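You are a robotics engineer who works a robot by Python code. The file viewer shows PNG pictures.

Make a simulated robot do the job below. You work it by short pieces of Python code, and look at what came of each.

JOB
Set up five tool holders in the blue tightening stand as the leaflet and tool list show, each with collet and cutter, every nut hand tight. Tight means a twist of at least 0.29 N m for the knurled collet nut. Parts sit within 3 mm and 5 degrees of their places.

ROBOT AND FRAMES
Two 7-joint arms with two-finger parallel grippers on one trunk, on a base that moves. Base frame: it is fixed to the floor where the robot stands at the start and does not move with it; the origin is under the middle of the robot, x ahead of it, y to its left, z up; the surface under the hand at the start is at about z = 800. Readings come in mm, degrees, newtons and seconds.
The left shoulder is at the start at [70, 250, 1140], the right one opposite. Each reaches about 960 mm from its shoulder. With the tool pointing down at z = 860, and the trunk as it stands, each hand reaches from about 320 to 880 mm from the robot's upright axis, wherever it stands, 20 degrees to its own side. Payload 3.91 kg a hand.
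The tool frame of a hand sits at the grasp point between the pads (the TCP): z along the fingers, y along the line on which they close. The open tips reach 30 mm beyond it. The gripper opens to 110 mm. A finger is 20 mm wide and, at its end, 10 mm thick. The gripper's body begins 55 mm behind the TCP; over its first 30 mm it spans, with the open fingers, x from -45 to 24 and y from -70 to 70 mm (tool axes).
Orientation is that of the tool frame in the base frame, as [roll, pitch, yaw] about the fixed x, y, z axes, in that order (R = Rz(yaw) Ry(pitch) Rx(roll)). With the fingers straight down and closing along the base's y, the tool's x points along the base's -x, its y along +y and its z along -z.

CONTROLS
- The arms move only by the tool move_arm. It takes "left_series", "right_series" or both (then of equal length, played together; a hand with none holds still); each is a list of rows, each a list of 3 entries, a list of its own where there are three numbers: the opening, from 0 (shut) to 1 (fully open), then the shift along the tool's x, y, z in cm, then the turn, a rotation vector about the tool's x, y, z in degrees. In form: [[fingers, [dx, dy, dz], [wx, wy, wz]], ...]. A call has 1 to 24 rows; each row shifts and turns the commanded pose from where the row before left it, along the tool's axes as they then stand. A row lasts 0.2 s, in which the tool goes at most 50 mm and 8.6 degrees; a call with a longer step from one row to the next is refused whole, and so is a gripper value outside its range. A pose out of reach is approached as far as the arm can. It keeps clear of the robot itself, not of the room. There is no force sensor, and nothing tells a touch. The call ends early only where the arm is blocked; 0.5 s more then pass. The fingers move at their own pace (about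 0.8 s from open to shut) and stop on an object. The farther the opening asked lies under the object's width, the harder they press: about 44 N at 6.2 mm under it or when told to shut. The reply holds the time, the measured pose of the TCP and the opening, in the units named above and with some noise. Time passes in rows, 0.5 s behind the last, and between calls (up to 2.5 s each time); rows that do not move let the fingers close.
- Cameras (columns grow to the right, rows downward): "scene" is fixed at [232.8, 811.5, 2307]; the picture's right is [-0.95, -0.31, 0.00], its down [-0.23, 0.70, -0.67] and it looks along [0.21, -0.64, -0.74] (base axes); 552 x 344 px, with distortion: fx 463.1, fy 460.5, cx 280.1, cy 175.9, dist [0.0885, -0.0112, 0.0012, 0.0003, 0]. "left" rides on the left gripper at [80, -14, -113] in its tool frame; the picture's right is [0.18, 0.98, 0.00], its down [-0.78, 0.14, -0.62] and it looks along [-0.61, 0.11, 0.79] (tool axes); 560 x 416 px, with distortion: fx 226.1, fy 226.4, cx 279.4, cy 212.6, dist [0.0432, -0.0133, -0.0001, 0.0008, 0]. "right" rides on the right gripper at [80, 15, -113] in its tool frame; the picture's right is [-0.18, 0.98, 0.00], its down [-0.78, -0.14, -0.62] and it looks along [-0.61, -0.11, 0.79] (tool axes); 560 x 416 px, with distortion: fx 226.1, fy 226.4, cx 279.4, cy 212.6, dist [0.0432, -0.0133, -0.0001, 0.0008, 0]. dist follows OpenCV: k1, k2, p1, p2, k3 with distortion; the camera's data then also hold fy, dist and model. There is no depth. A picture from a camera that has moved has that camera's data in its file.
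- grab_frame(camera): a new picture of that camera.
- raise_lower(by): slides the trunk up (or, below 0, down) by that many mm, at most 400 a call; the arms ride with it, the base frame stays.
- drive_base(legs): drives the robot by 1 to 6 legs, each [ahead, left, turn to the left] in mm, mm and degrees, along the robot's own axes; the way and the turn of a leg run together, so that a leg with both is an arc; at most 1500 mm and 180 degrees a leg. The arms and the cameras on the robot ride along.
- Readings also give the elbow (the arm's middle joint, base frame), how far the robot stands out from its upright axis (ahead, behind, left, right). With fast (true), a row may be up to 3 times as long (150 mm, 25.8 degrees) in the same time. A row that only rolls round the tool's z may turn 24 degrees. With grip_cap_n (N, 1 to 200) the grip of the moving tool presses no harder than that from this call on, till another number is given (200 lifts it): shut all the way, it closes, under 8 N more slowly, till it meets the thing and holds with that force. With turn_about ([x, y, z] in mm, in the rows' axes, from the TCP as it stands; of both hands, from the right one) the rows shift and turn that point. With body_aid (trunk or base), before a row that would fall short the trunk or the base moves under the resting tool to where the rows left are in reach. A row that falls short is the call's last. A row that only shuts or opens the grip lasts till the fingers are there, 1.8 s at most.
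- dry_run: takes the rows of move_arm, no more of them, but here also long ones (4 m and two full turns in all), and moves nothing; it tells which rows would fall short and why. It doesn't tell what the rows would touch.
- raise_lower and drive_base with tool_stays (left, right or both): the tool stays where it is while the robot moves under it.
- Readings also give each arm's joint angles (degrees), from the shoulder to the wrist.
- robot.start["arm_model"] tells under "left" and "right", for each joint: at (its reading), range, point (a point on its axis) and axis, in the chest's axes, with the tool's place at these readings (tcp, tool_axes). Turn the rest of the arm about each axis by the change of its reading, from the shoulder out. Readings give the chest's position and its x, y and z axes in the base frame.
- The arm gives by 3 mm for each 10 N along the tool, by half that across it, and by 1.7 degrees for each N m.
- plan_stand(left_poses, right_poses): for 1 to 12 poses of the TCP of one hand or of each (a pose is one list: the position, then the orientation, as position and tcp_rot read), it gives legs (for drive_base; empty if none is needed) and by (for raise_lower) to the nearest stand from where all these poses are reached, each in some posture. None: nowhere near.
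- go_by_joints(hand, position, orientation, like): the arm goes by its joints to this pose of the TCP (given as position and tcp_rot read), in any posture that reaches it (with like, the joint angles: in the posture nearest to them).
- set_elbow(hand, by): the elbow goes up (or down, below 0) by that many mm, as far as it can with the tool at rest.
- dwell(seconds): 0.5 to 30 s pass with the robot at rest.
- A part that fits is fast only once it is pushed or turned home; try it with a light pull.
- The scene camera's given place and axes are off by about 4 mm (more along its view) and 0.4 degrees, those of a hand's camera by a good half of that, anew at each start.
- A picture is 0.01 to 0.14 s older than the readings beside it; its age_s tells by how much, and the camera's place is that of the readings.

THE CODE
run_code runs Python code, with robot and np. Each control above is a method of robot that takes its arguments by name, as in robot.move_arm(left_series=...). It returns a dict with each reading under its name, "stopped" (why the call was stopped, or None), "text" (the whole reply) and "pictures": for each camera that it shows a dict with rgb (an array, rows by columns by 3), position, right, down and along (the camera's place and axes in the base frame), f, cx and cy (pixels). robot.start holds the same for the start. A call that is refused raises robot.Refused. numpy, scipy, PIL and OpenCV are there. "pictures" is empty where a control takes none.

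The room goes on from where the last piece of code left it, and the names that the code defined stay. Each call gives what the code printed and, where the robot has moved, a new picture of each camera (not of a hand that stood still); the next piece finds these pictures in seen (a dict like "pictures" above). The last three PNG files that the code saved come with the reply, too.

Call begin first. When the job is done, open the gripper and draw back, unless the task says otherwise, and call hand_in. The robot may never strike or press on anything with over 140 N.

Request:
begin()

```text
The code runs in /workdir/runs/start0.
time_s: 0.0
left_position: [533.0, 10.7, 1159.2]
left_tcp_rot: [179.9, -0.1, -180.0]
left_grip_width: 110.1
left_joint angles: [103.4, 18.0, -75.4, 93.3, -75.6, 107.5, -100.8]
left_elbow: [442.7, 354.7, 1234.5]
right_position: [409.8, -549.8, 1140.4]
right_tcp_rot: [180.0, -0.2, -180.0]
right_grip_width: 110.0
right_joint angles: [17.0, 112.6, -5.3, 107.3, 114.5, -95.0, 14.0]
right_elbow: [43.9, -619.9, 1289.7]
trunk travel left (down, up): [-575.0, 365.0]
robot x, y, heading: [-0.3, -4.6, 0.0]
stands out: [579.0, 290.0, 427.0, 699.0]
chest position: [4.0, -1.3, 1139.2]
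chest axes: [[1.0, 0.0, -0.0031], [0.0, 1.0, 0.0017], [0.0031, -0.0017, 1.0]]
at 0 s; pictures: scene, right, left
```

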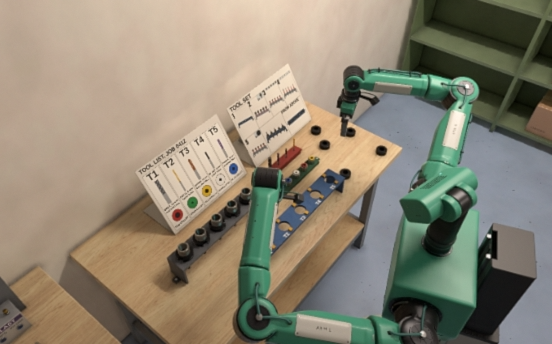

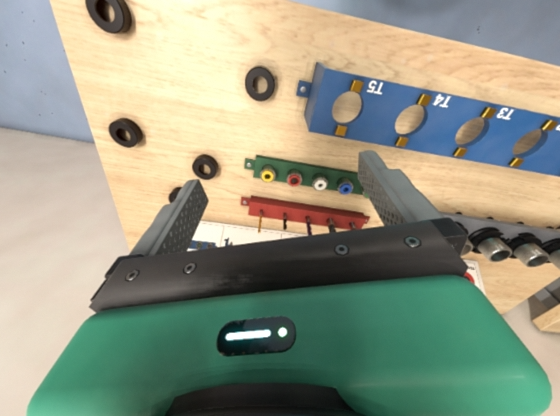

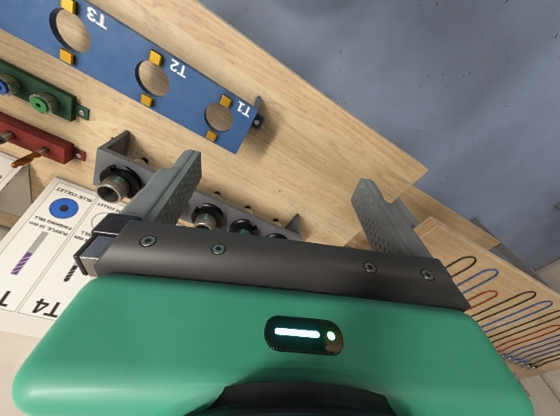

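```python
from PIL import Image
import json
print(robot.start.keys())
print(robot.start['arm_model'])
for k,p in robot.start['pictures'].items():
    print(k,{a:b for a,b in p.items() if a!='rgb'})
im=Image.fromarray(robot.start['pictures']['scene']['rgb'])
im.crop((110,40,420,300)).resize((1550,1300),Image.LANCZOS).save('s.png')
```

```text
dict_keys(['stopped', 'text', 'time_s', 'left_position', 'left_tcp_rot', 'left_grip_width', 'left_joint angles', 'left_elbow', 'right_position', 'right_tcp_rot', 'right_grip_width', 'right_joint angles', 'right_elbow', 'trunk travel left (down, up)', 'robot x, y, heading', 'stands out', 'chest position', 'chest axes', 'pictures', 'arm_model'])
{'left': {'at': [103.41, 18.01, -75.38, 93.33, -75.64, 107.49, -100.79], 'range': [[-66.0, 170.0], [-23.0, 147.0], [-147.0, 147.0], [2.0, 144.0], [-164.0, 164.0], [-115.0, 115.0], [-172.0, 172.0]], 'point': [[66.5, 176.3, 0.2], [66.5, 251.9, 0.1], [177.4, 289.1, 26.9], [440.8, 357.4, 95.6], [480.6, 251.7, 136.4], [525.2, 16.2, 212.8], [525.5, 16.0, 157.8]], 'axis': [[0.0, -1.0, 0.0017], [-0.235, 0.0017, 0.972], [-0.9244, -0.3096, -0.2229], [0.3032, -0.2416, -0.9218], [-0.1775, 0.9361, -0.3037], [0.9822, 0.1878, 0.0048], [-0.0053, 0.0023, 1.0]], 'slides': [False, False, False, False, False, False, False], 'tcp': [526.2, 15.7, 22.8], 'tool_axes': [[-1.0, -0.0005, -0.0053], [-0.0005, 1.0, -0.0023], [0.0053, -0.0023, -1.0]]}, 'right': {'at': [16.98, 112.63, -5.33, 107.31, 114.47, -95.05, 13.96], 'range': [[-66.0, 170.0], [-23.0, 147.0], [-147.0, 147.0], [2.0, 144.0], [-164.0, 164.0], [-115.0, 115.0], [-172.0, 172.0]], 'point': [[66.5, -172.5, 0.8], [66.5, -248.1, 1.0], [52.8, -358.8, 45.3], [40.6, -617.7, 152.9], [158.6, -607.1, 172.1], [401.7, -546.5, 195.4], [402.0, -546.6, 140.4]], 'axis': [[0.0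, -1.0, 0.0017], [-0.9555, -0.0005, -0.295], [-0.1135, -0.9224, 0.3692], [-0.1824, 0.3846, 0.9049], [0.9662, 0.2406, 0.0924], [0.2413, -0.9704, 0.0034], [0.0052, -0.0022, -1.0]], 'slides': [False, False, False, False, False, False, False], 'tcp': [402.7, -546.9, 5.4], 'tool_axes': [[-1.0, -0.0001, -0.0052], [-0.0001, 1.0, -0.0022], [0.0052, -0.0022, -1.0]]}}
scene {'position': array([ 232.8,  811.5, 2307. ]), 'right': array([-0.9496, -0.3136,  0.    ]), 'down': array([-0.2323,  0.7034, -0.6718]), 'along': array([ 0.2107, -0.6379, -0.7408]), 'f': 463.1, 'cx': 280.1, 'cy': 175.9, 'fy': 460.5, 'dist': array([ 0.0885, -0.0112,  0.0012,  0.0003,  0.    ]), 'model': 'radial', 'age_s': 0.066}
right {'position': array([ 330.4, -537.1, 1253.5]), 'right': array([0.1778, 0.984 , 0.0011]), 'down': array([ 0.776 , -0.1409,  0.6146]), 'along': array([ 0.605 , -0.1085, -0.7888]), 'f': 226.1, 'cx': 279.4, 'cy': 212.6, 'fy': 226.4, 'dist': array([ 0.0432, -0.0133, -0.0001,  0.0008,  0.    ]), 'model': 'radial', 'age_s': 0.027}
left {'position': array([ 453.8,   -2.9, 1273. ]), 'right': array([-0.1805,  0.9836,  0.0022]), 'down': array([0.7759, 0.141 , 0.615 ]), 'along': array([ 0.6046,  0.1127, -0.7885]), 'f': 226.1, 'cx': 279.4, 'cy': 212.6, 'fy': 226.4, 'dist': array([ 0.0432, -0.0133, -0.0001,  0.0008,  0.    ]), 'model': 'radial', 'age_s': 0.052}
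at 0 s; pictures: s.png
```

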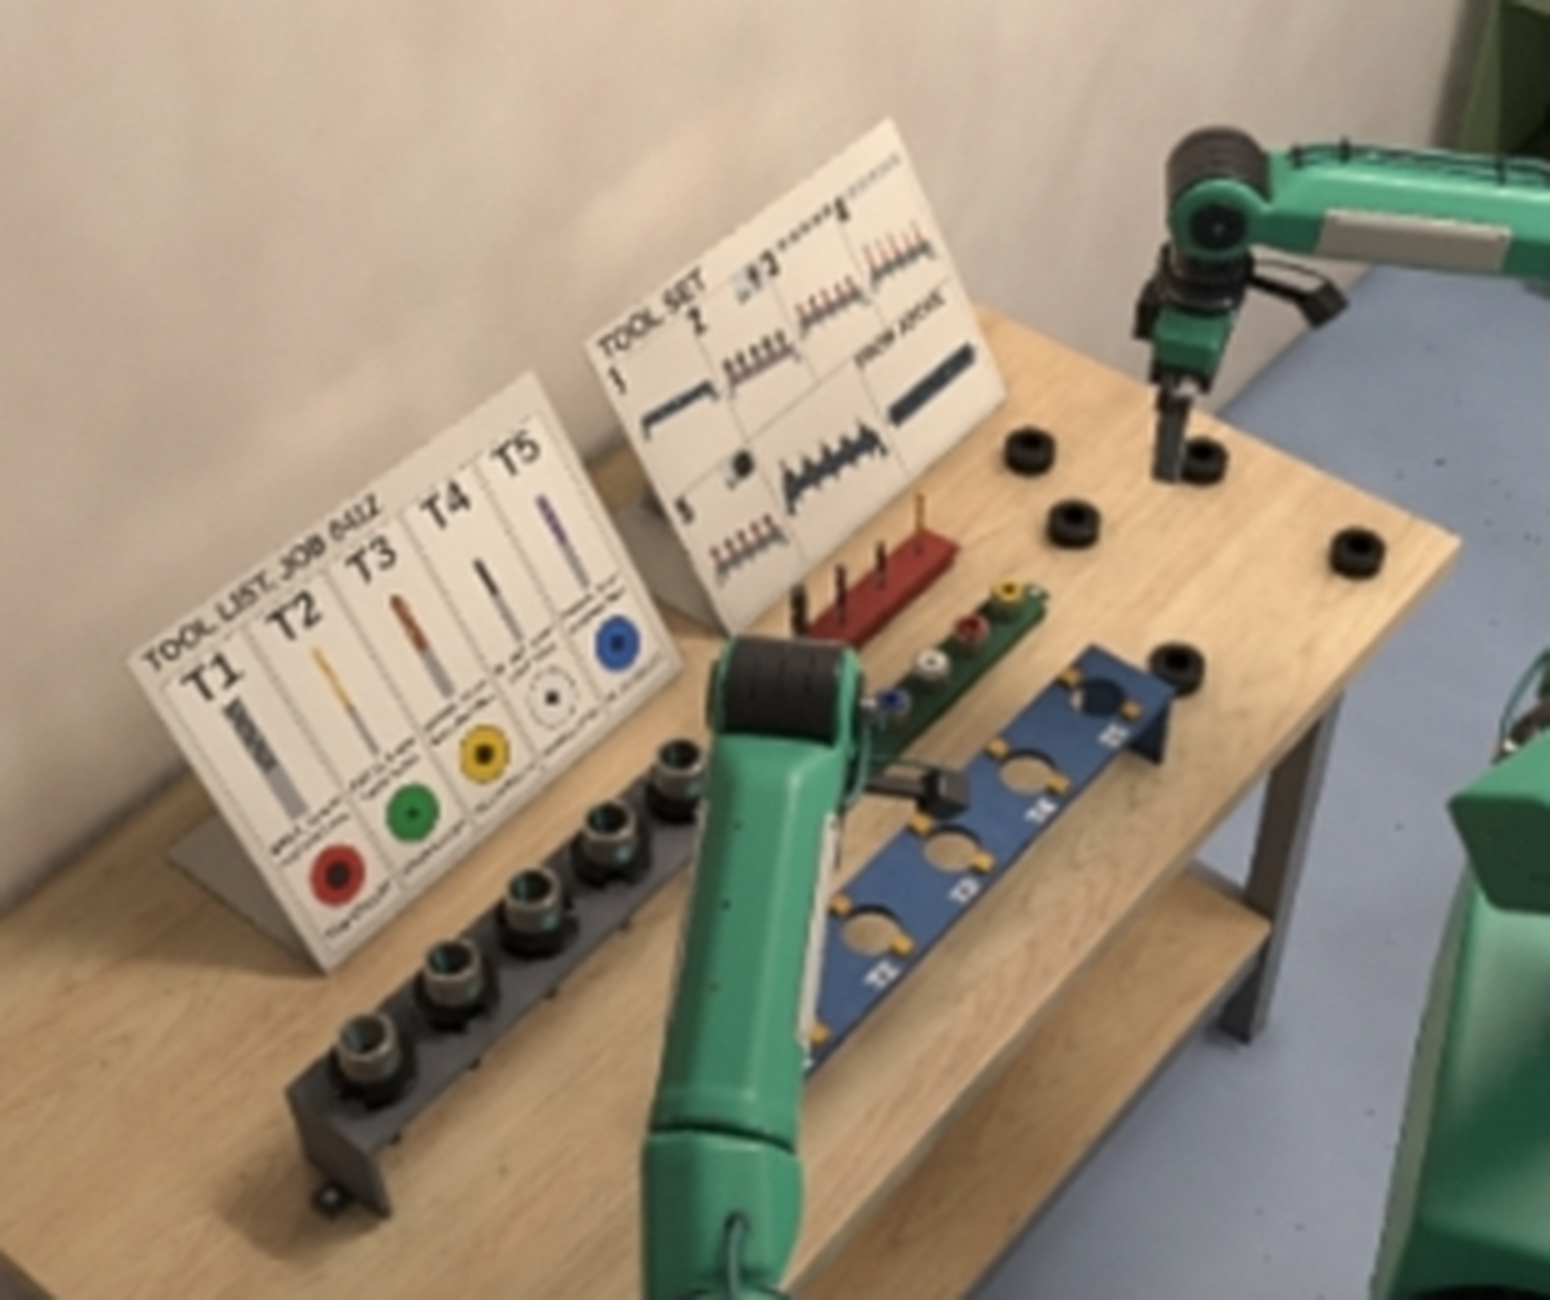

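```python
import cv2, time
from scipy.spatial.transform import Rotation as Rot
np.set_printoptions(precision=2,suppress=True,linewidth=160)
def Rm(rpy): return Rot.from_euler('xyz',rpy,degrees=True).as_matrix()
def rpy(R): return Rot.from_matrix(R).as_euler('xyz',degrees=True)
def Kof(p): return np.array([[p['f'],0,p['cx']],[0,p['fy'],p['cy']],[0,0,1.]])
def Rc(p):
    M=np.array([p['right'],p['down'],p['along']],float).T
    u,s,vt=np.linalg.svd(M); return u@vt
def ray(p,uv):
    uv=np.array(uv,float).reshape(-1,1,2)
    n=cv2.undistortPoints(uv,Kof(p),np.array(p['dist'],float)).reshape(-1,2)
    d=np.c_[n,np.ones(len(n))]@Rc(p).T
    return d/np.linalg.norm(d,axis=1)[:,None]
def onz(p,uv,z):
    d=ray(p,uv); o=np.array(p['position'],float)
    r=o+d*((z-o[2])/d[:,2])[:,None]
    return r[0] if np.ndim(uv)==1 else r
def proj(p,X):
    X=np.array(X,float); one=X.ndim==1
    Y=(X.reshape(-1,3)-p['position'])@Rc(p)
    uv,_=cv2.projectPoints(Y,np.zeros(3),np.zeros(3),Kof(p),np.array(p['dist'],float))
    uv=uv.reshape(-1,2)
    return uv[0] if one else uv
def tri(obs):
    A=np.zeros((3,3));b=np.zeros(3)
    for p,uv in obs:
        d=ray(p,uv)[0];M=np.eye(3)-np.outer(d,d);A+=M;b+=M@p['position']
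    X=np.linalg.solve(A,b)
    return X,[proj(p,X)-uv for p,uv in obs]
S=robot.start['pictures']
sc=S['scene']
def z2(x,y): return (110+x/5-0.4,40+y/5-0.4)
for n,(x,y,z) in dict(corner=(1460,540,800),nut=(1357,550,815),nut2=(1175,665,815),T5=(1100,695,860),T2=(872,930,860),h1=(368,1035,900),h5=(680,755,900),list_bl=(328,972,800),list_br=(683,665,800),set_bl=(730,632,800),set_br=(1005,398,800),yel=(1008,590,830)).items():
    print(n,onz(sc,z2(x,y),z))
print(tri([(sc,z2(1100,695)),(S['right'],(347,107))]))
print(tri([(sc,z2(950,848)),(S['right'],(471,129)),(S['left'],(70,30))]))
print(tri([(sc,z2(872,930)),(S['right'],(530,140)),(S['left'],(152,77))]))
print(tri([(sc,z2(1357,545)),(S['right'],(107,10))]))
print(tri([(sc,z2(1008,590)),(S['right'],(268,175))]))
```

```text
corner [ 183.98 -831.15  800.  ]
nut [ 270.89 -772.72  815.  ]
nut2 [ 395.66 -580.34  815.  ]
T5 [ 442.53 -485.05  860.  ]
T2 [ 548.94 -193.4   860.  ]
h1 [854.78  34.97 900.  ]
h5 [ 738.55 -281.53  900.  ]
list_bl [955.09 -63.72 800.  ]
list_br [ 809.9  -458.05  800.  ]
set_bl [ 784.5  -508.98  800.  ]
set_br [ 637.63 -894.37  800.  ]
yel [ 555.82 -609.26  830.  ]
(array([ 434.54, -454.28,  893.15]), [array([0.69, 0.36]), array([-0.16,  2.41])])
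(array([ 504.02, -266.01,  890.7 ]), [array([1.27, 0.24]), array([-0.62,  2.29]), array([1.95, 2.03])])
(array([ 538.11, -171.63,  891.77]), [array([1.01, 0.2 ]), array([-0.77,  1.51]), array([1.13, 1.51])])
(array([ 269.27, -764.24,  830.6 ]), [array([ 0.59, -0.13]), array([1.98, 2.2 ])])
(array([ 552.03, -601.16,  836.34]), [array([0.4 , 0.42]), array([-0.19,  1.26])])
at 0 s; pictures: none, as the robot has not moved
```

```python
last=dict(robot.start)
CMD={h:(np.array(last[h+'_position'],float),Rm(last[h+'_tcp_rot'])) for h in ('left','right')}
GR={'left':1.0,'right':1.0}
def upd(r):
    for k,v in r.items():
        if k not in('pictures',): last[k]=v
    return r
def meas(h): return np.array(last[h+'_position'],float),Rm(last[h+'_tcp_rot'])
def sync(h): CMD[h]=meas(h)
def Rz(a): return Rot.from_euler('z',a,degrees=True).as_matrix()
def Ry(a): return Rot.from_euler('y',a,degrees=True).as_matrix()
def Rx(a): return Rot.from_euler('x',a,degrees=True).as_matrix()
D0=np.diag([-1.,1,-1])
def Rd(yaw,pitch=0,roll=0): return Rz(yaw)@Ry(-pitch)@Rx(roll)@D0   # pitch>0: fingers lean forward
def mkrows(P0,R0,P1,R1,g,step=40,astep=8,n=None):
    rv=Rot.from_matrix(R0.T@R1).as_rotvec(degrees=True)
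    if n is None: n=max(1,int(np.ceil(max(np.linalg.norm(P1-P0)/step,np.linalg.norm(rv)/astep))))
    rows=[];R=R0;dR=Rot.from_rotvec(rv/n,degrees=True).as_matrix()
    for i in range(n):
        rows.append([float(g),[float(x) for x in R.T@(P1-P0)/n/10],[float(x) for x in rv/n]]);R=R@dR
    return rows
def play(h,rows,**kw):
    r=None
    for i in range(0,len(rows),24):
        ch=rows[i:i+24]
        r=upd(robot.move_arm(**{h+'_series':ch},**kw))
        P,R=CMD[h]
        for g,d,w in ch:
            P=P+R@np.array(d)*10;R=R@Rot.from_rotvec(w,degrees=True).as_matrix();GR[h]=g
        CMD[h]=(P,R)
        if r['stopped']:
            print('STOPPED',r['stopped']);sync(h);break
    return r
def goto(h,P=None,R=None,g=None,step=40,astep=8,via=(),**kw):
    P0,R0=CMD[h];g=GR[h] if g is None else g
    rows=[]
    for (Pa,Ra) in list(via)+[(P,R)]:
        Pa=P0 if Pa is None else np.array(Pa,float);Ra=R0 if Ra is None else Ra
        rows+=mkrows(P0,R0,Pa,Ra,g,step,astep);P0,R0=Pa,Ra
    return play(h,rows,**kw)
def st(h):
    P,R=meas(h);Pc,Rcm=CMD[h]
    print(h,'t',last['time_s'],'P',P,'err',P-Pc,'rerr',Rot.from_matrix(R@Rcm.T).as_rotvec(degrees=True),'w',last[h+'_grip_width'],'q',last[h+'_joint angles'])
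def dry(h,P,R,via=()):
    P0,R0=CMD[h];rows=[]
    for (Pa,Ra) in list(via)+[(P,R)]:
        rows+=mkrows(P0,R0,np.array(Pa,float),Ra,GR[h],step=400,astep=45);P0,R0=np.array(Pa,float),Ra
    print(robot.dry_run(**{h+'_series':rows})['text'])
def grab(c):
    r=robot.grab_frame(camera=c);upd(r);return r['pictures'][c]
def show(p,name,box=None,s=2,flip=False):
    im=Image.fromarray(p['rgb'])
    if box: im=im.crop(box)
    im=im.resize((int(im.width*s),int(im.height*s)),Image.LANCZOS)
    if flip: im=im.rotate(180)
    im.save(name)
dry('right',[560,-620,1100],Rd(-20,45))
r=goto('right',[560,-620,1100],Rd(-20,45));st('right')
print(r['text'])
p=grab('right');show(p,'a.png',s=2.5,flip=True)
```

```text
every row is in reach
right t 2.6 P [ 559.4 -620.  1100.9] err [-0.6  0.   0.9] rerr [ 0.2  -0.28  0.28] w 110.0 q [18.3, 101.1, -12.4, 106.8, 73.3, -56.1, 42.3]
time_s: 2.6
left_position: [532.9, 10.5, 1159.4]
left_tcp_rot: [179.9, -0.1, -180.0]
left_grip_width: 110.1
left_joint angles: [103.4, 18.0, -75.4, 93.3, -75.6, 107.5, -100.8]
left_elbow: [442.7, 354.7, 1234.5]
right_position: [559.4, -620.0, 1100.9]
right_tcp_rot: [179.6, 45.2, 160.0]
right_grip_width: 110.0
right_joint angles: [18.3, 101.1, -12.4, 106.8, 73.3, -56.1, 42.3]
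right_elbow: [67.0, -645.9, 1213.6]
right joints allow a turn about the tool's z of: [130.0, -220.0]
trunk travel left (down, up): [-575.0, 365.0]
robot x, y, heading: [-0.3, -4.6, 0.0]
stands out: [608.0, 290.0, 426.0, 716.0]
chest position: [4.1, -1.4, 1139.4]
chest axes: [[1.0, 0.0, -0.0032], [0.0, 1.0, 0.0017], [0.0032, -0.0017, 1.0]]
at 3 s; pictures: scene, right, a.png
```

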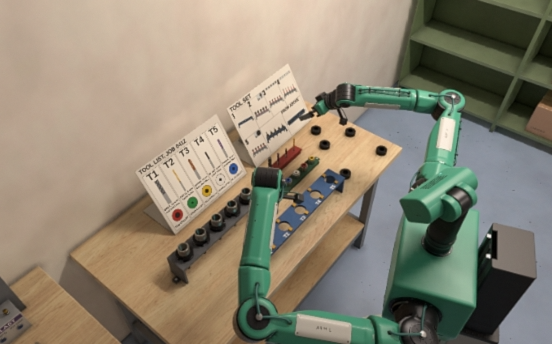

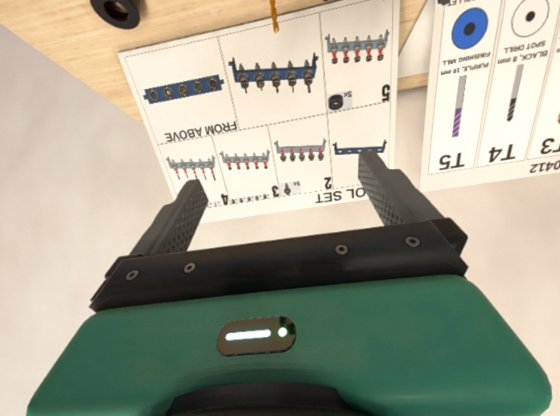

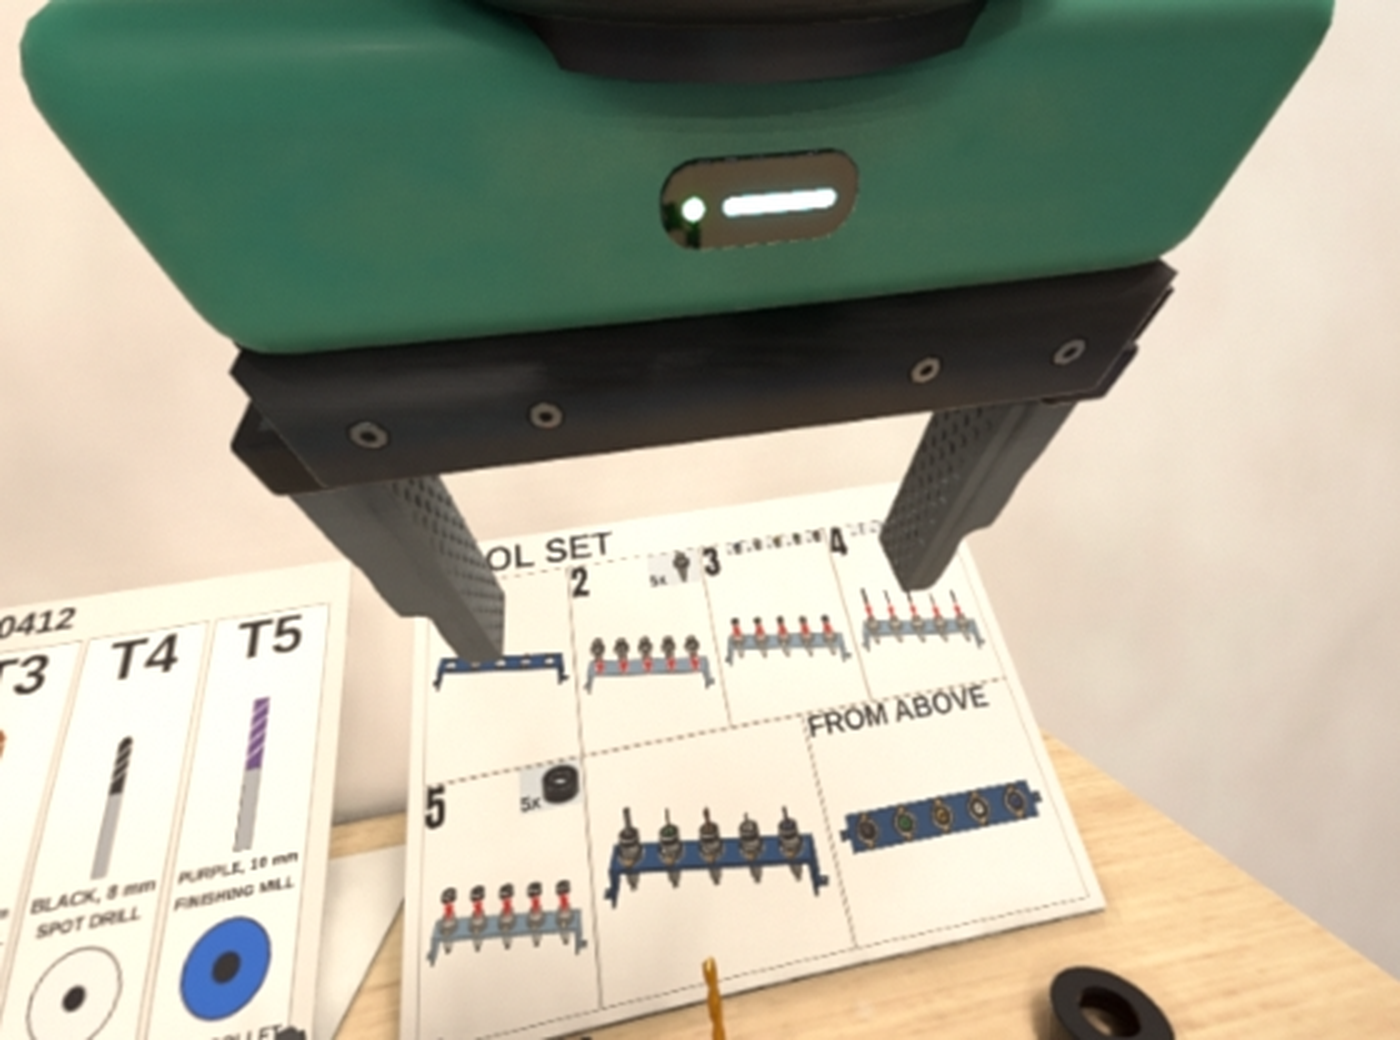

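```python
def fl(x,y,s=2.5,box=(0,0,560,416)): return (box[2]-x/s-0.5,box[3]-y/s-0.5)
print(tri([(sc,z2(1005,398)),(p,fl(1103,908))]))
print(tri([(sc,z2(890,118)),(p,fl(935,476))]))
print(tri([(sc,z2(533,372)),(p,fl(350,562))]))
print(tri([(sc,z2(920,493)),(p,fl(710,958))]))
print(tri([(sc,z2(617,643)),(p,fl(226,968))]))
```

```text
(array([ 642.08, -913.08,  785.37]), [array([ 0.02, -0.29]), array([ 0.13, -0.97])])
(array([ 774.44, -944.12, 1065.05]), [array([ 0.34, -0.33]), array([ 0.88, -0.68])])
(array([ 945.66, -507.58, 1062.89]), [array([ 0.01, -0.27]), array([ 0.36, -0.53])])
(array([ 649.72, -639.98,  896.54]), [array([-0.15, -0.41]), array([ 0.2 , -2.31])])
(array([ 852.3 , -419.03,  853.58]), [array([0.02, 0.05]), array([-0.1 ,  0.21])])
at 3 s; pictures: none, as the robot has not moved
```

```python
CAMT={'right':np.array([80,15,-113.]),'left':np.array([80,-14,-113.])}
def camat(h,C,R): return np.array(C,float)-R@CAMT[h]
nrm=np.array([-0.94*.9,0.34*.9,0.43])
R=Rd(-20,42)
P=camat('right',np.array([755,-725,905])+225*nrm,R);print(P)
r=goto('right',P,R);st('right')
p=grab('right');show(p,'a.png',box=(0,0,560,260),s=3,flip=True)
R=Rd(-20,45)
P=camat('right',np.array([790,-735,990])+215*nrm,R);print(P)
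r=goto('right',P,R);st('right')
p=grab('right');show(p,'b.png',box=(0,0,560,260),s=3,flip=True)
```

```text
[ 686.44 -716.44  971.31]
right t 5.0 P [ 689.7 -717.8  976. ] err [ 3.26 -1.36  4.69] rerr [ 0.   -0.43  0.03] w 110.0 q [-50.0, 115.7, 23.6, 71.2, 99.0, -28.3, 24.7]
[ 731.22 -729.98 1059.12]
right t 6.8 P [ 729.9 -729.7 1060.3] err [-1.32  0.28  1.18] rerr [-0.03 -0.09 -0.  ] w 110.0 q [-51.2, 120.0, 31.0, 60.8, 107.4, -34.7, 14.8]
at 7 s; pictures: scene, right, a.png, b.png
```

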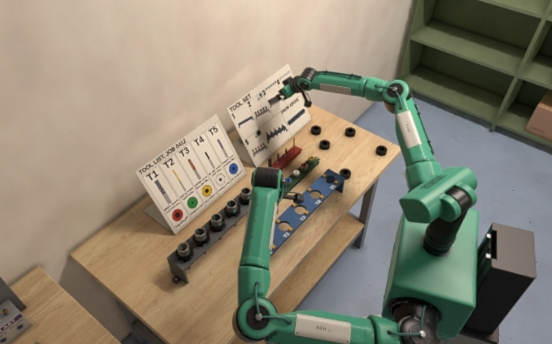

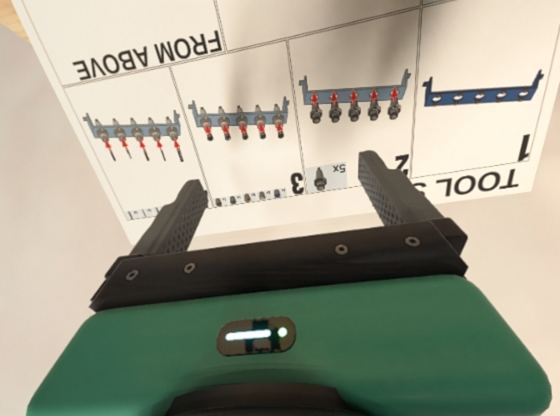

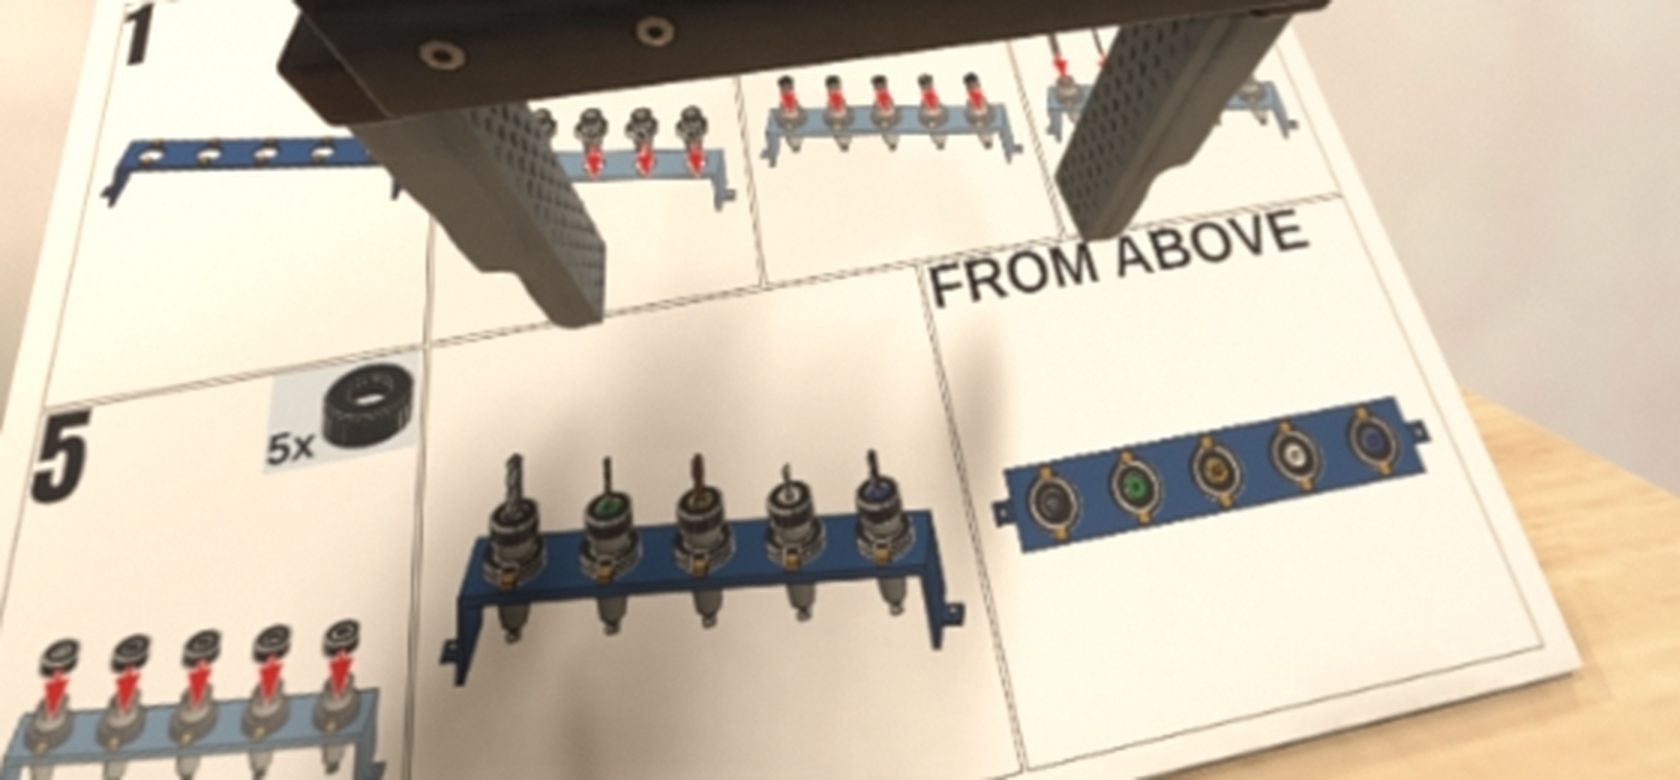

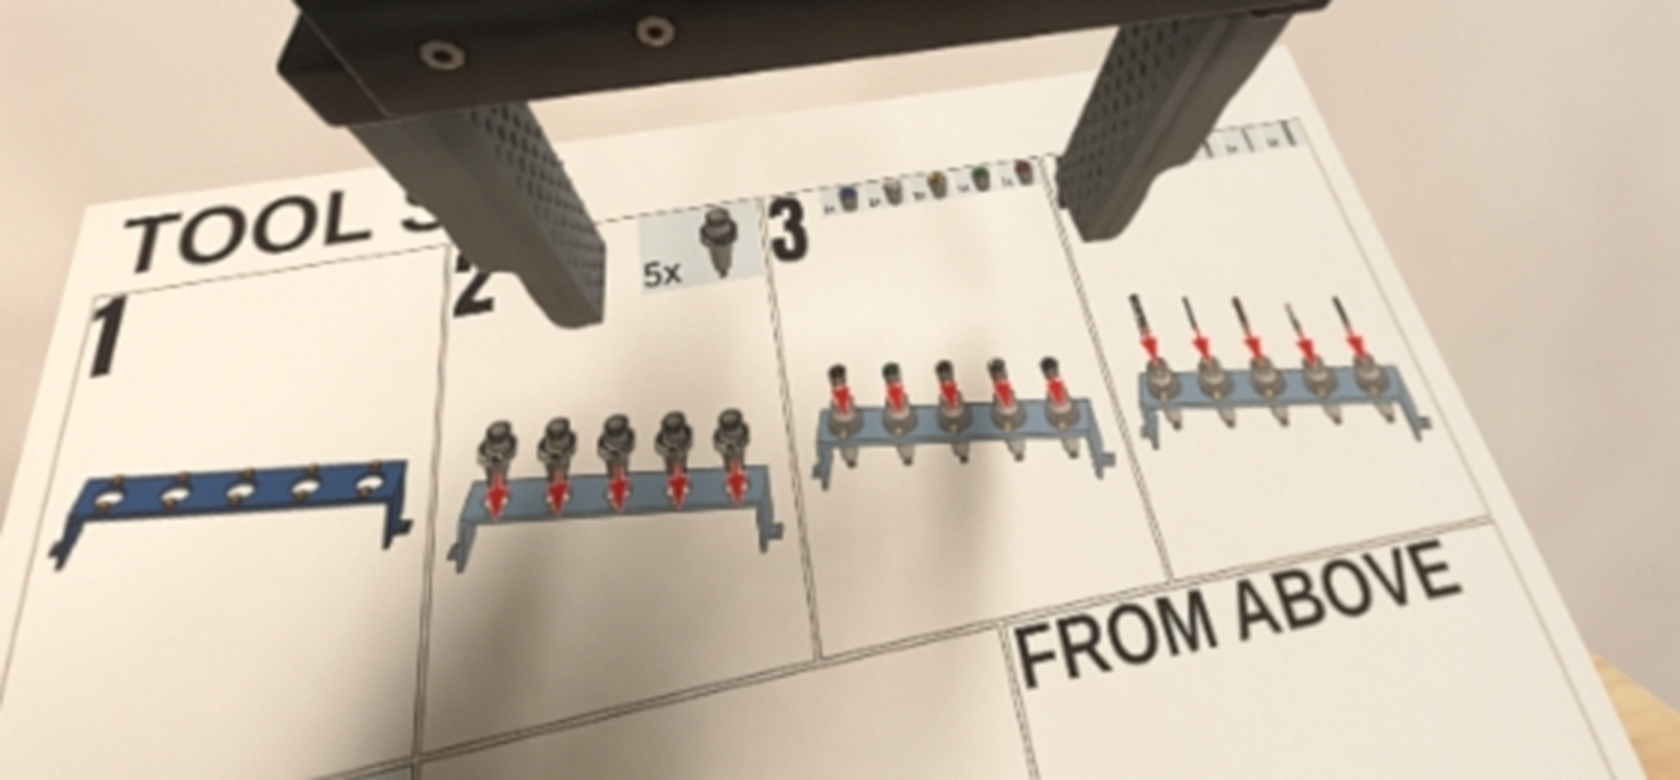

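```python
r=goto('right',[480,-620,1100],Rd(-20,0));st('right')
R=Rd(-20,42)
P=camat('left',np.array([935,-280,925])+270*nrm,R);print(P)
dry('left',P,R)
```

```text
right t 8.6 P [ 480.  -620.  1099.7] err [-0.  -0.  -0.3] rerr [ 0.05 -0.44  0.1 ] w 110.0 q [-7.9, 107.9, 12.4, 91.0, 107.7, -93.1, 24.7]
[ 838.29 -230.42 1010.66]
left hand would fall short: row 2 (row 2: joint 2 at its end (1 is at the shoulder); short by 23.0 mm and 2.0 degrees; no clear posture reaches the last pose from here; it does with the base 100.0 mm ahead and 0.0 to the left; with body_aid the robot looks for a place from which the rows are in reach)
at 9 s; pictures: scene, right
```

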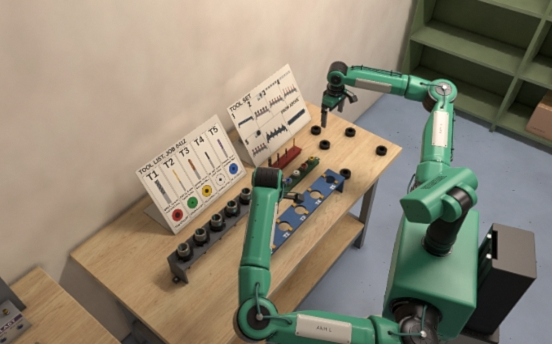

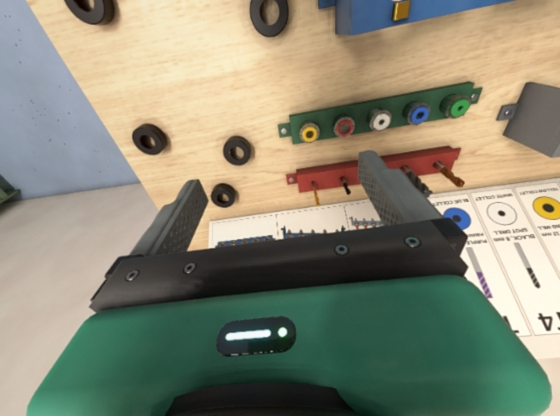

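```python
r=upd(robot.drive_base(legs=[[0,0,-20]]));print(r['text'])
sync('left');sync('right')
P,R=CMD['left']
r=goto('left',P,Rd(-20,-30));st('left')
```

```text
time_s: 10.1
left_position: [506.2, -170.5, 1158.3]
left_tcp_rot: [179.9, -0.1, 160.2]
left_grip_width: 110.1
left_joint angles: [103.5, 18.0, -75.4, 93.3, -75.6, 107.6, -100.8]
left_elbow: [540.0, 183.1, 1234.7]
right_position: [243.8, -745.9, 1099.9]
right_tcp_rot: [179.9, 0.1, 140.3]
right_grip_width: 110.0
right_joint angles: [-8.1, 108.0, 12.5, 90.9, 107.9, -93.2, 24.7]
right_elbow: [-110.4, -626.7, 1268.2]
trunk travel left (down, up): [-575.0, 365.0]
robot x, y, heading: [3.2, -2.1, -19.7]
stands out: [580.0, 290.0, 427.0, 699.0]
chest position: [3.4, -3.6, 1139.9]
chest axes: [[0.9407, -0.3391, -0.0037], [0.3391, 0.9407, 0.0012], [0.003, -0.0024, 1.0]]
left t 11.5 P [ 507.  -169.5 1159.9] err [0.8 1.  1.6] rerr [-0.12 -0.06  0.15] w 110.1 q [107.9, 14.5, -88.7, 76.3, -46.0, 111.1, -109.0]
at 12 s; pictures: scene, right, left
```

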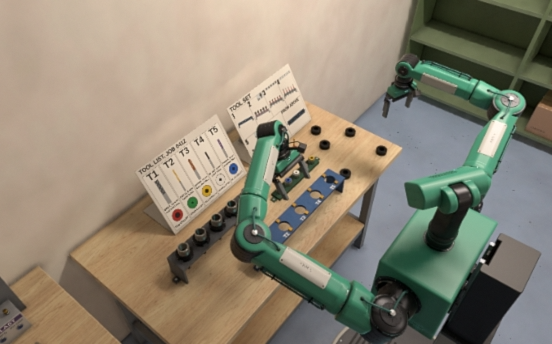

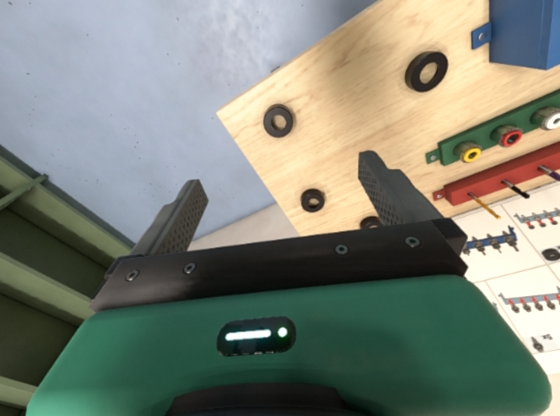

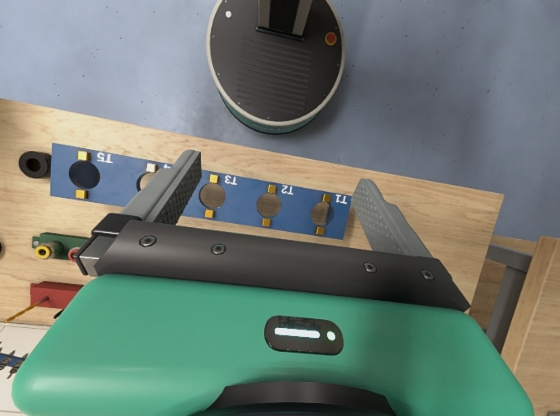

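```python
r=upd(robot.drive_base(legs=[[95,0,0]]));print(r['stopped'],last['robot x, y, heading'])
sync('left');sync('right')
def settle(t=0.5): return upd(robot.dwell(seconds=t))
R=Rd(-20,42)
P=camat('left',np.array([935,-280,925])+280*nrm,R);print(P)
dry('left',P,R)
r=goto('left',P,R,via=[([640,-200,1120],Rd(-20,20))]);settle();st('left')
p=grab('left');show(p,'a.png',box=(0,0,560,260),s=3,flip=True)
```

```text
None [88.4, -29.2, -19.6]
[ 829.83 -227.36 1014.96]
every row is in reach
left t 17.5 P [ 830.1 -228.3 1012.8] err [ 0.27 -0.94 -2.16] rerr [-0.1  -0.07 -0.07] w 110.1 q [104.6, 21.3, -108.5, 86.3, -117.1, 61.9, -103.9]
at 18 s; pictures: scene, right, left, a.png
```

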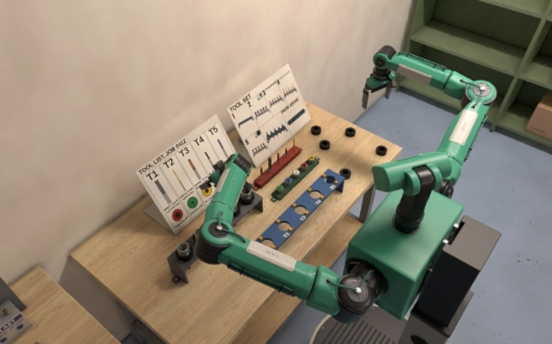

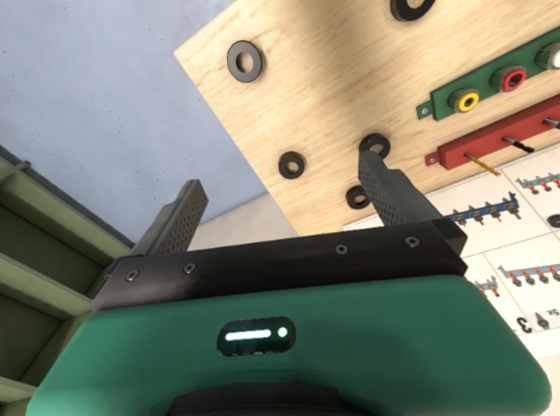

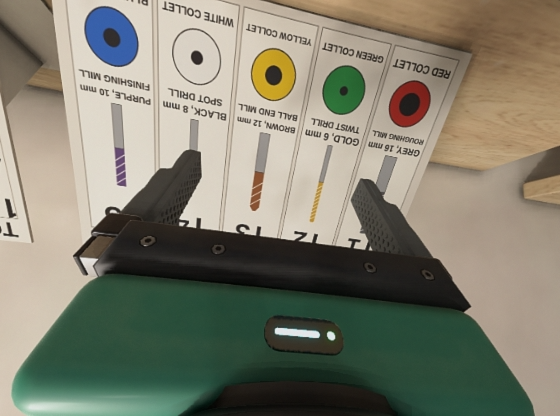

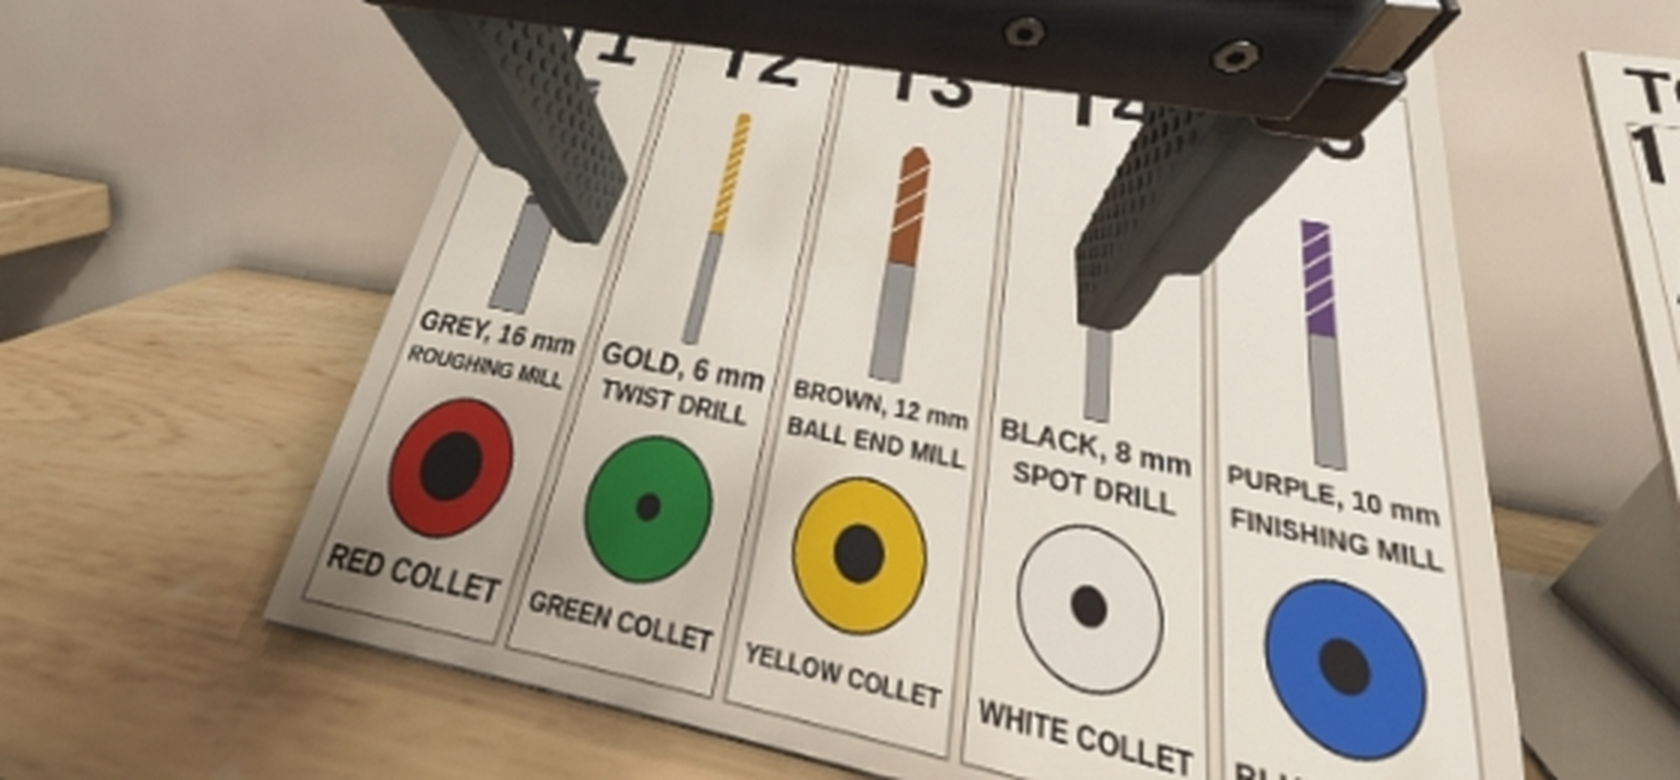

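```python
YB=-20.0
def B(u,v,z): return Rz(YB)@np.array([u,v,z],float)
def toB(P): return (Rz(YB).T@np.array(P,float).T).T
SH={'left':[],'right':[]}
def snap(h,keep=True):
    r=robot.grab_frame(camera=h);upd(r);p=dict(r['pictures'][h])
    p['P'],p['R']=meas(h);p['h']=h;p['cmd']=CMD[h];p['w']=last[h+'_grip_width']
    if keep: SH[h].append(p)
    return p
r=goto('left',B(760,20,1080),Rd(-20,0),via=[(B(760,50,1080),Rd(-20,30))]);settle();st('left')
r=robot.grab_frame(camera='left');print(r.keys())
A=[]
for i in range(8):
    p=snap('left',False);A.append(np.r_[p['P'],Rot.from_matrix(p['R']@CMD['left'][1].T).as_rotvec(degrees=True),(p['position']-p['P'])@p['R'],Rot.from_matrix(p['R'].T@Rc(p)).as_rotvec(degrees=True)])
print(np.array(A));print(last['time_s'])
p=snap('left');show(p,'a.png',box=(0,0,560,260),s=3,flip=True)
```

```text
left t 19.9 P [ 720.2 -240.9 1080.3] err [-0.81  0.24  0.3 ] rerr [-0.09  0.03 -0.1 ] w 110.1 q [107.0, 13.3, -96.7, 71.9, -73.7, 92.3, -122.4]
dict_keys(['stopped', 'text', 'taken', 'pictures'])
[[ 720.2  -240.9  1080.3    -0.09    0.03   -0.1    77.92  -14.23 -113.58  -31.81  -26.5    76.6 ]
 [ 720.2  -240.9  1080.3    -0.09    0.03   -0.1    77.92  -14.23 -113.58  -31.81  -26.5    76.6 ]
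 [ 720.2  -240.9  1080.3    -0.09    0.03   -0.1    77.92  -14.23 -113.58  -31.81  -26.5    76.6 ]
 [ 720.2  -240.9  1080.3    -0.09    0.03   -0.1    77.92  -14.23 -113.58  -31.81  -26.5    76.6 ]
 [ 720.2  -240.9  1080.3    -0.09    0.03   -0.1    77.92  -14.23 -113.58  -31.81  -26.5    76.6 ]
 [ 720.2  -240.9  1080.3    -0.09    0.03   -0.1    77.92  -14.23 -113.58  -31.81  -26.5    76.6 ]
 [ 720.2  -240.9  1080.3    -0.09    0.03   -0.1    77.92  -14.23 -113.58  -31.81  -26.5    76.6 ]
 [ 720.2  -240.9  1080.3    -0.09    0.03   -0.1    77.92  -14.23 -113.58  -31.81  -26.5    76.6 ]]
19.9
at 20 s; pictures: scene, left, a.png
```

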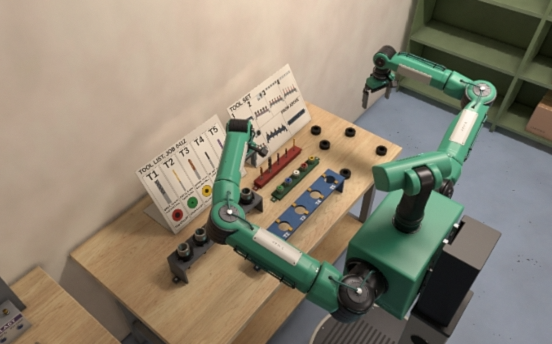

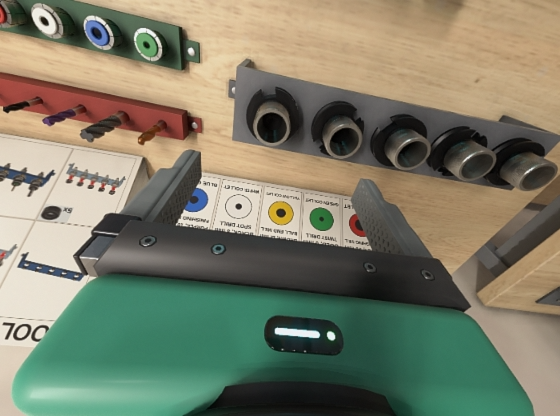

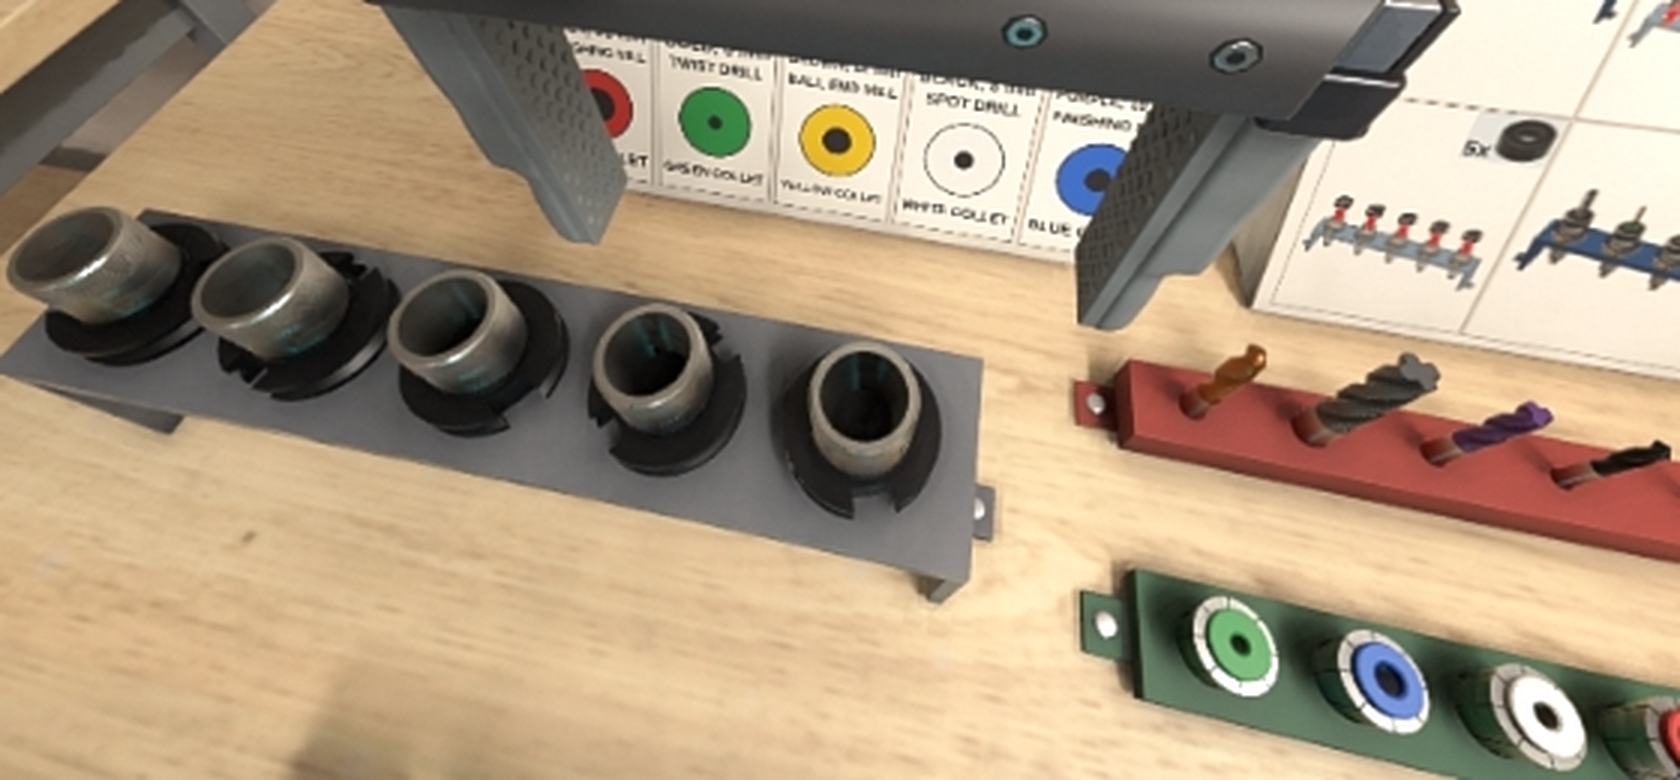

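```python
A=[]
for i in range(8):
    settle()
    r=robot.grab_frame(camera='left');p=r['pictures']['left'];P,R=meas('left')
    A.append(np.r_[P,Rot.from_matrix(R@CMD['left'][1].T).as_rotvec(degrees=True),p['position'],Rot.from_matrix(CMD['left'][1].T@Rc(p)).as_rotvec(degrees=True),last['chest position']])
print(np.array(A));print(r['text'],r['taken']);print(CMD['left'][0]);print({a:b for a,b in p.items() if a!='rgb'})
```

```text
[[ 720.2  -240.8  1080.5    -0.07   -0.19   -0.1   642.2  -227.1  1194.    -31.72  -26.62   76.65   92.7   -35.7  1138.  ]
 [ 720.2  -240.7  1080.5    -0.07   -0.19   -0.1   642.2  -227.1  1194.    -31.73  -26.62   76.65   92.7   -35.6  1138.  ]
 [ 720.2  -240.7  1080.5    -0.07   -0.19   -0.1   642.2  -227.1  1194.    -31.72  -26.62   76.65   92.7   -35.6  1138.  ]
 [ 720.2  -240.7  1080.5    -0.07   -0.19   -0.1   642.2  -227.1  1194.    -31.72  -26.62   76.65   92.7   -35.6  1138.  ]
 [ 720.2  -240.7  1080.5    -0.07   -0.19   -0.1   642.2  -227.1  1194.    -31.72  -26.62   76.65   92.7   -35.6  1138.  ]
 [ 720.2  -240.7  1080.5    -0.07   -0.19   -0.1   642.2  -227.1  1194.    -31.72  -26.62   76.65   92.7   -35.6  1138.  ]
 [ 720.2  -240.7  1080.5    -0.07   -0.19   -0.1   642.2  -227.1  1194.    -31.72  -26.62   76.65   92.7   -35.6  1138.  ]
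 [ 720.2  -240.7  1080.5    -0.07   -0.19   -0.1   642.2  -227.1  1194.    -31.72  -26.62   76.65   92.7   -35.6  1138.  ]]
taken 
[ 721.01 -241.14 1080.  ]
{'position': array([ 642.2, -227.1, 1194. ]), 'right': array([ 0.17,  0.99, -0.  ]), 'down': array([ 0.77, -0.13,  0.62]), 'along': array([ 0.61, -0.11, -0.79]), 'f': 226.1, 'cx': 279.4, 'cy': 212.6, 'fy': 226.4, 'dist': array([ 0.04, -0.01, -0.  ,  0.  ,  0.  ]), 'model': 'radial', 'age_s': 0.044}
at 24 s; pictures: scene
```

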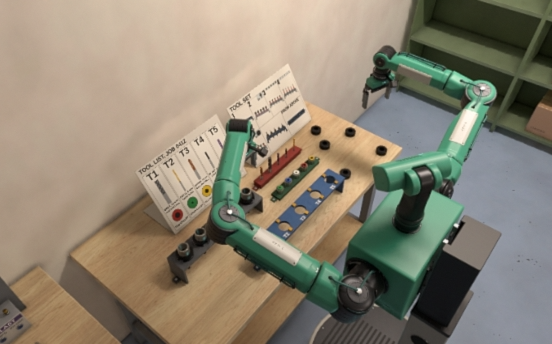

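```python
SH['left']=[]
def look(h,P,R,**kw):
    r=goto(h,P,R,**kw);settle();return snap(h)
snap('left')
r=goto('left',B(700,120,1060),Rd(-20));print([l for l in r['text'].split('\n') if 'allow' in l]);settle();snap('left');st('left')
for (u,v,z,y) in [(640,100,1040,-20),(600,0,1020,-20),(640,100,1040,-65)]:
    p=look('left',B(u,v,z),Rd(y));st('left')
for p in SH['left']:
    print((p['position']-p['P'])@p['R'],(p['position']-p['cmd'][0])@p['cmd'][1],Rot.from_matrix(p['R'].T@Rc(p)).as_rotvec(degrees=True),Rot.from_matrix(p['cmd'][1].T@Rc(p)).as_rotvec(degrees=True))
```

```text
["left joints allow a turn about the tool's z of: [50.0, -310.0]"]
left t 25.5 P [ 697.9 -123.3 1061. ] err [-0.93  3.35  1.  ] rerr [-0.07 -0.19 -0.2 ] w 110.1 q [108.2, 31.0, -98.7, 94.0, -74.7, 89.6, -118.5]
left t 27.4 P [ 632.9 -123.8 1041.4] err [-2.71  1.12  1.4 ] rerr [-0.07 -0.19 -0.2 ] w 110.1 q [107.7, 32.0, -98.2, 105.1, -75.5, 87.3, -108.6]
left t 29.1 P [ 564.  -204.4 1020.4] err [0.18 0.81 0.4 ] rerr [-0.07 -0.19 -0.2 ] w 110.1 q [107.2, 19.4, -98.4, 104.7, -75.2, 83.4, -97.1]
left t 31.6 P [ 636.2 -124.6 1040.2] err [0.59 0.32 0.2 ] rerr [-0.09 -0.04  0.1 ] w 110.1 q [105.1, 32.1, -95.1, 104.5, -77.1, 89.6, -153.5]
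[  77.53  -14.03 -113.77] [  78.86  -13.76 -114.  ] [-31.6  -26.42  76.6 ] [-31.72 -26.62  76.65]
[  80.31  -13.5  -112.48] [  82.77  -10.38 -113.2 ] [-31.59 -26.37  76.43] [-31.7  -26.6   76.57]
[  77.15  -14.25 -113.67] [  80.52  -13.85 -114.8 ] [-31.58 -26.34  76.61] [-31.68 -26.57  76.76]
[  78.98  -14.5  -113.68] [  79.53  -13.4  -113.8 ] [-31.55 -26.32  76.59] [-31.66 -26.55  76.73]
[  78.8   -12.58 -112.94] [  79.02  -12.04 -113.  ] [-31.57 -26.42  76.66] [-31.65 -26.47  76.54]
at 32 s; pictures: scene, left
```

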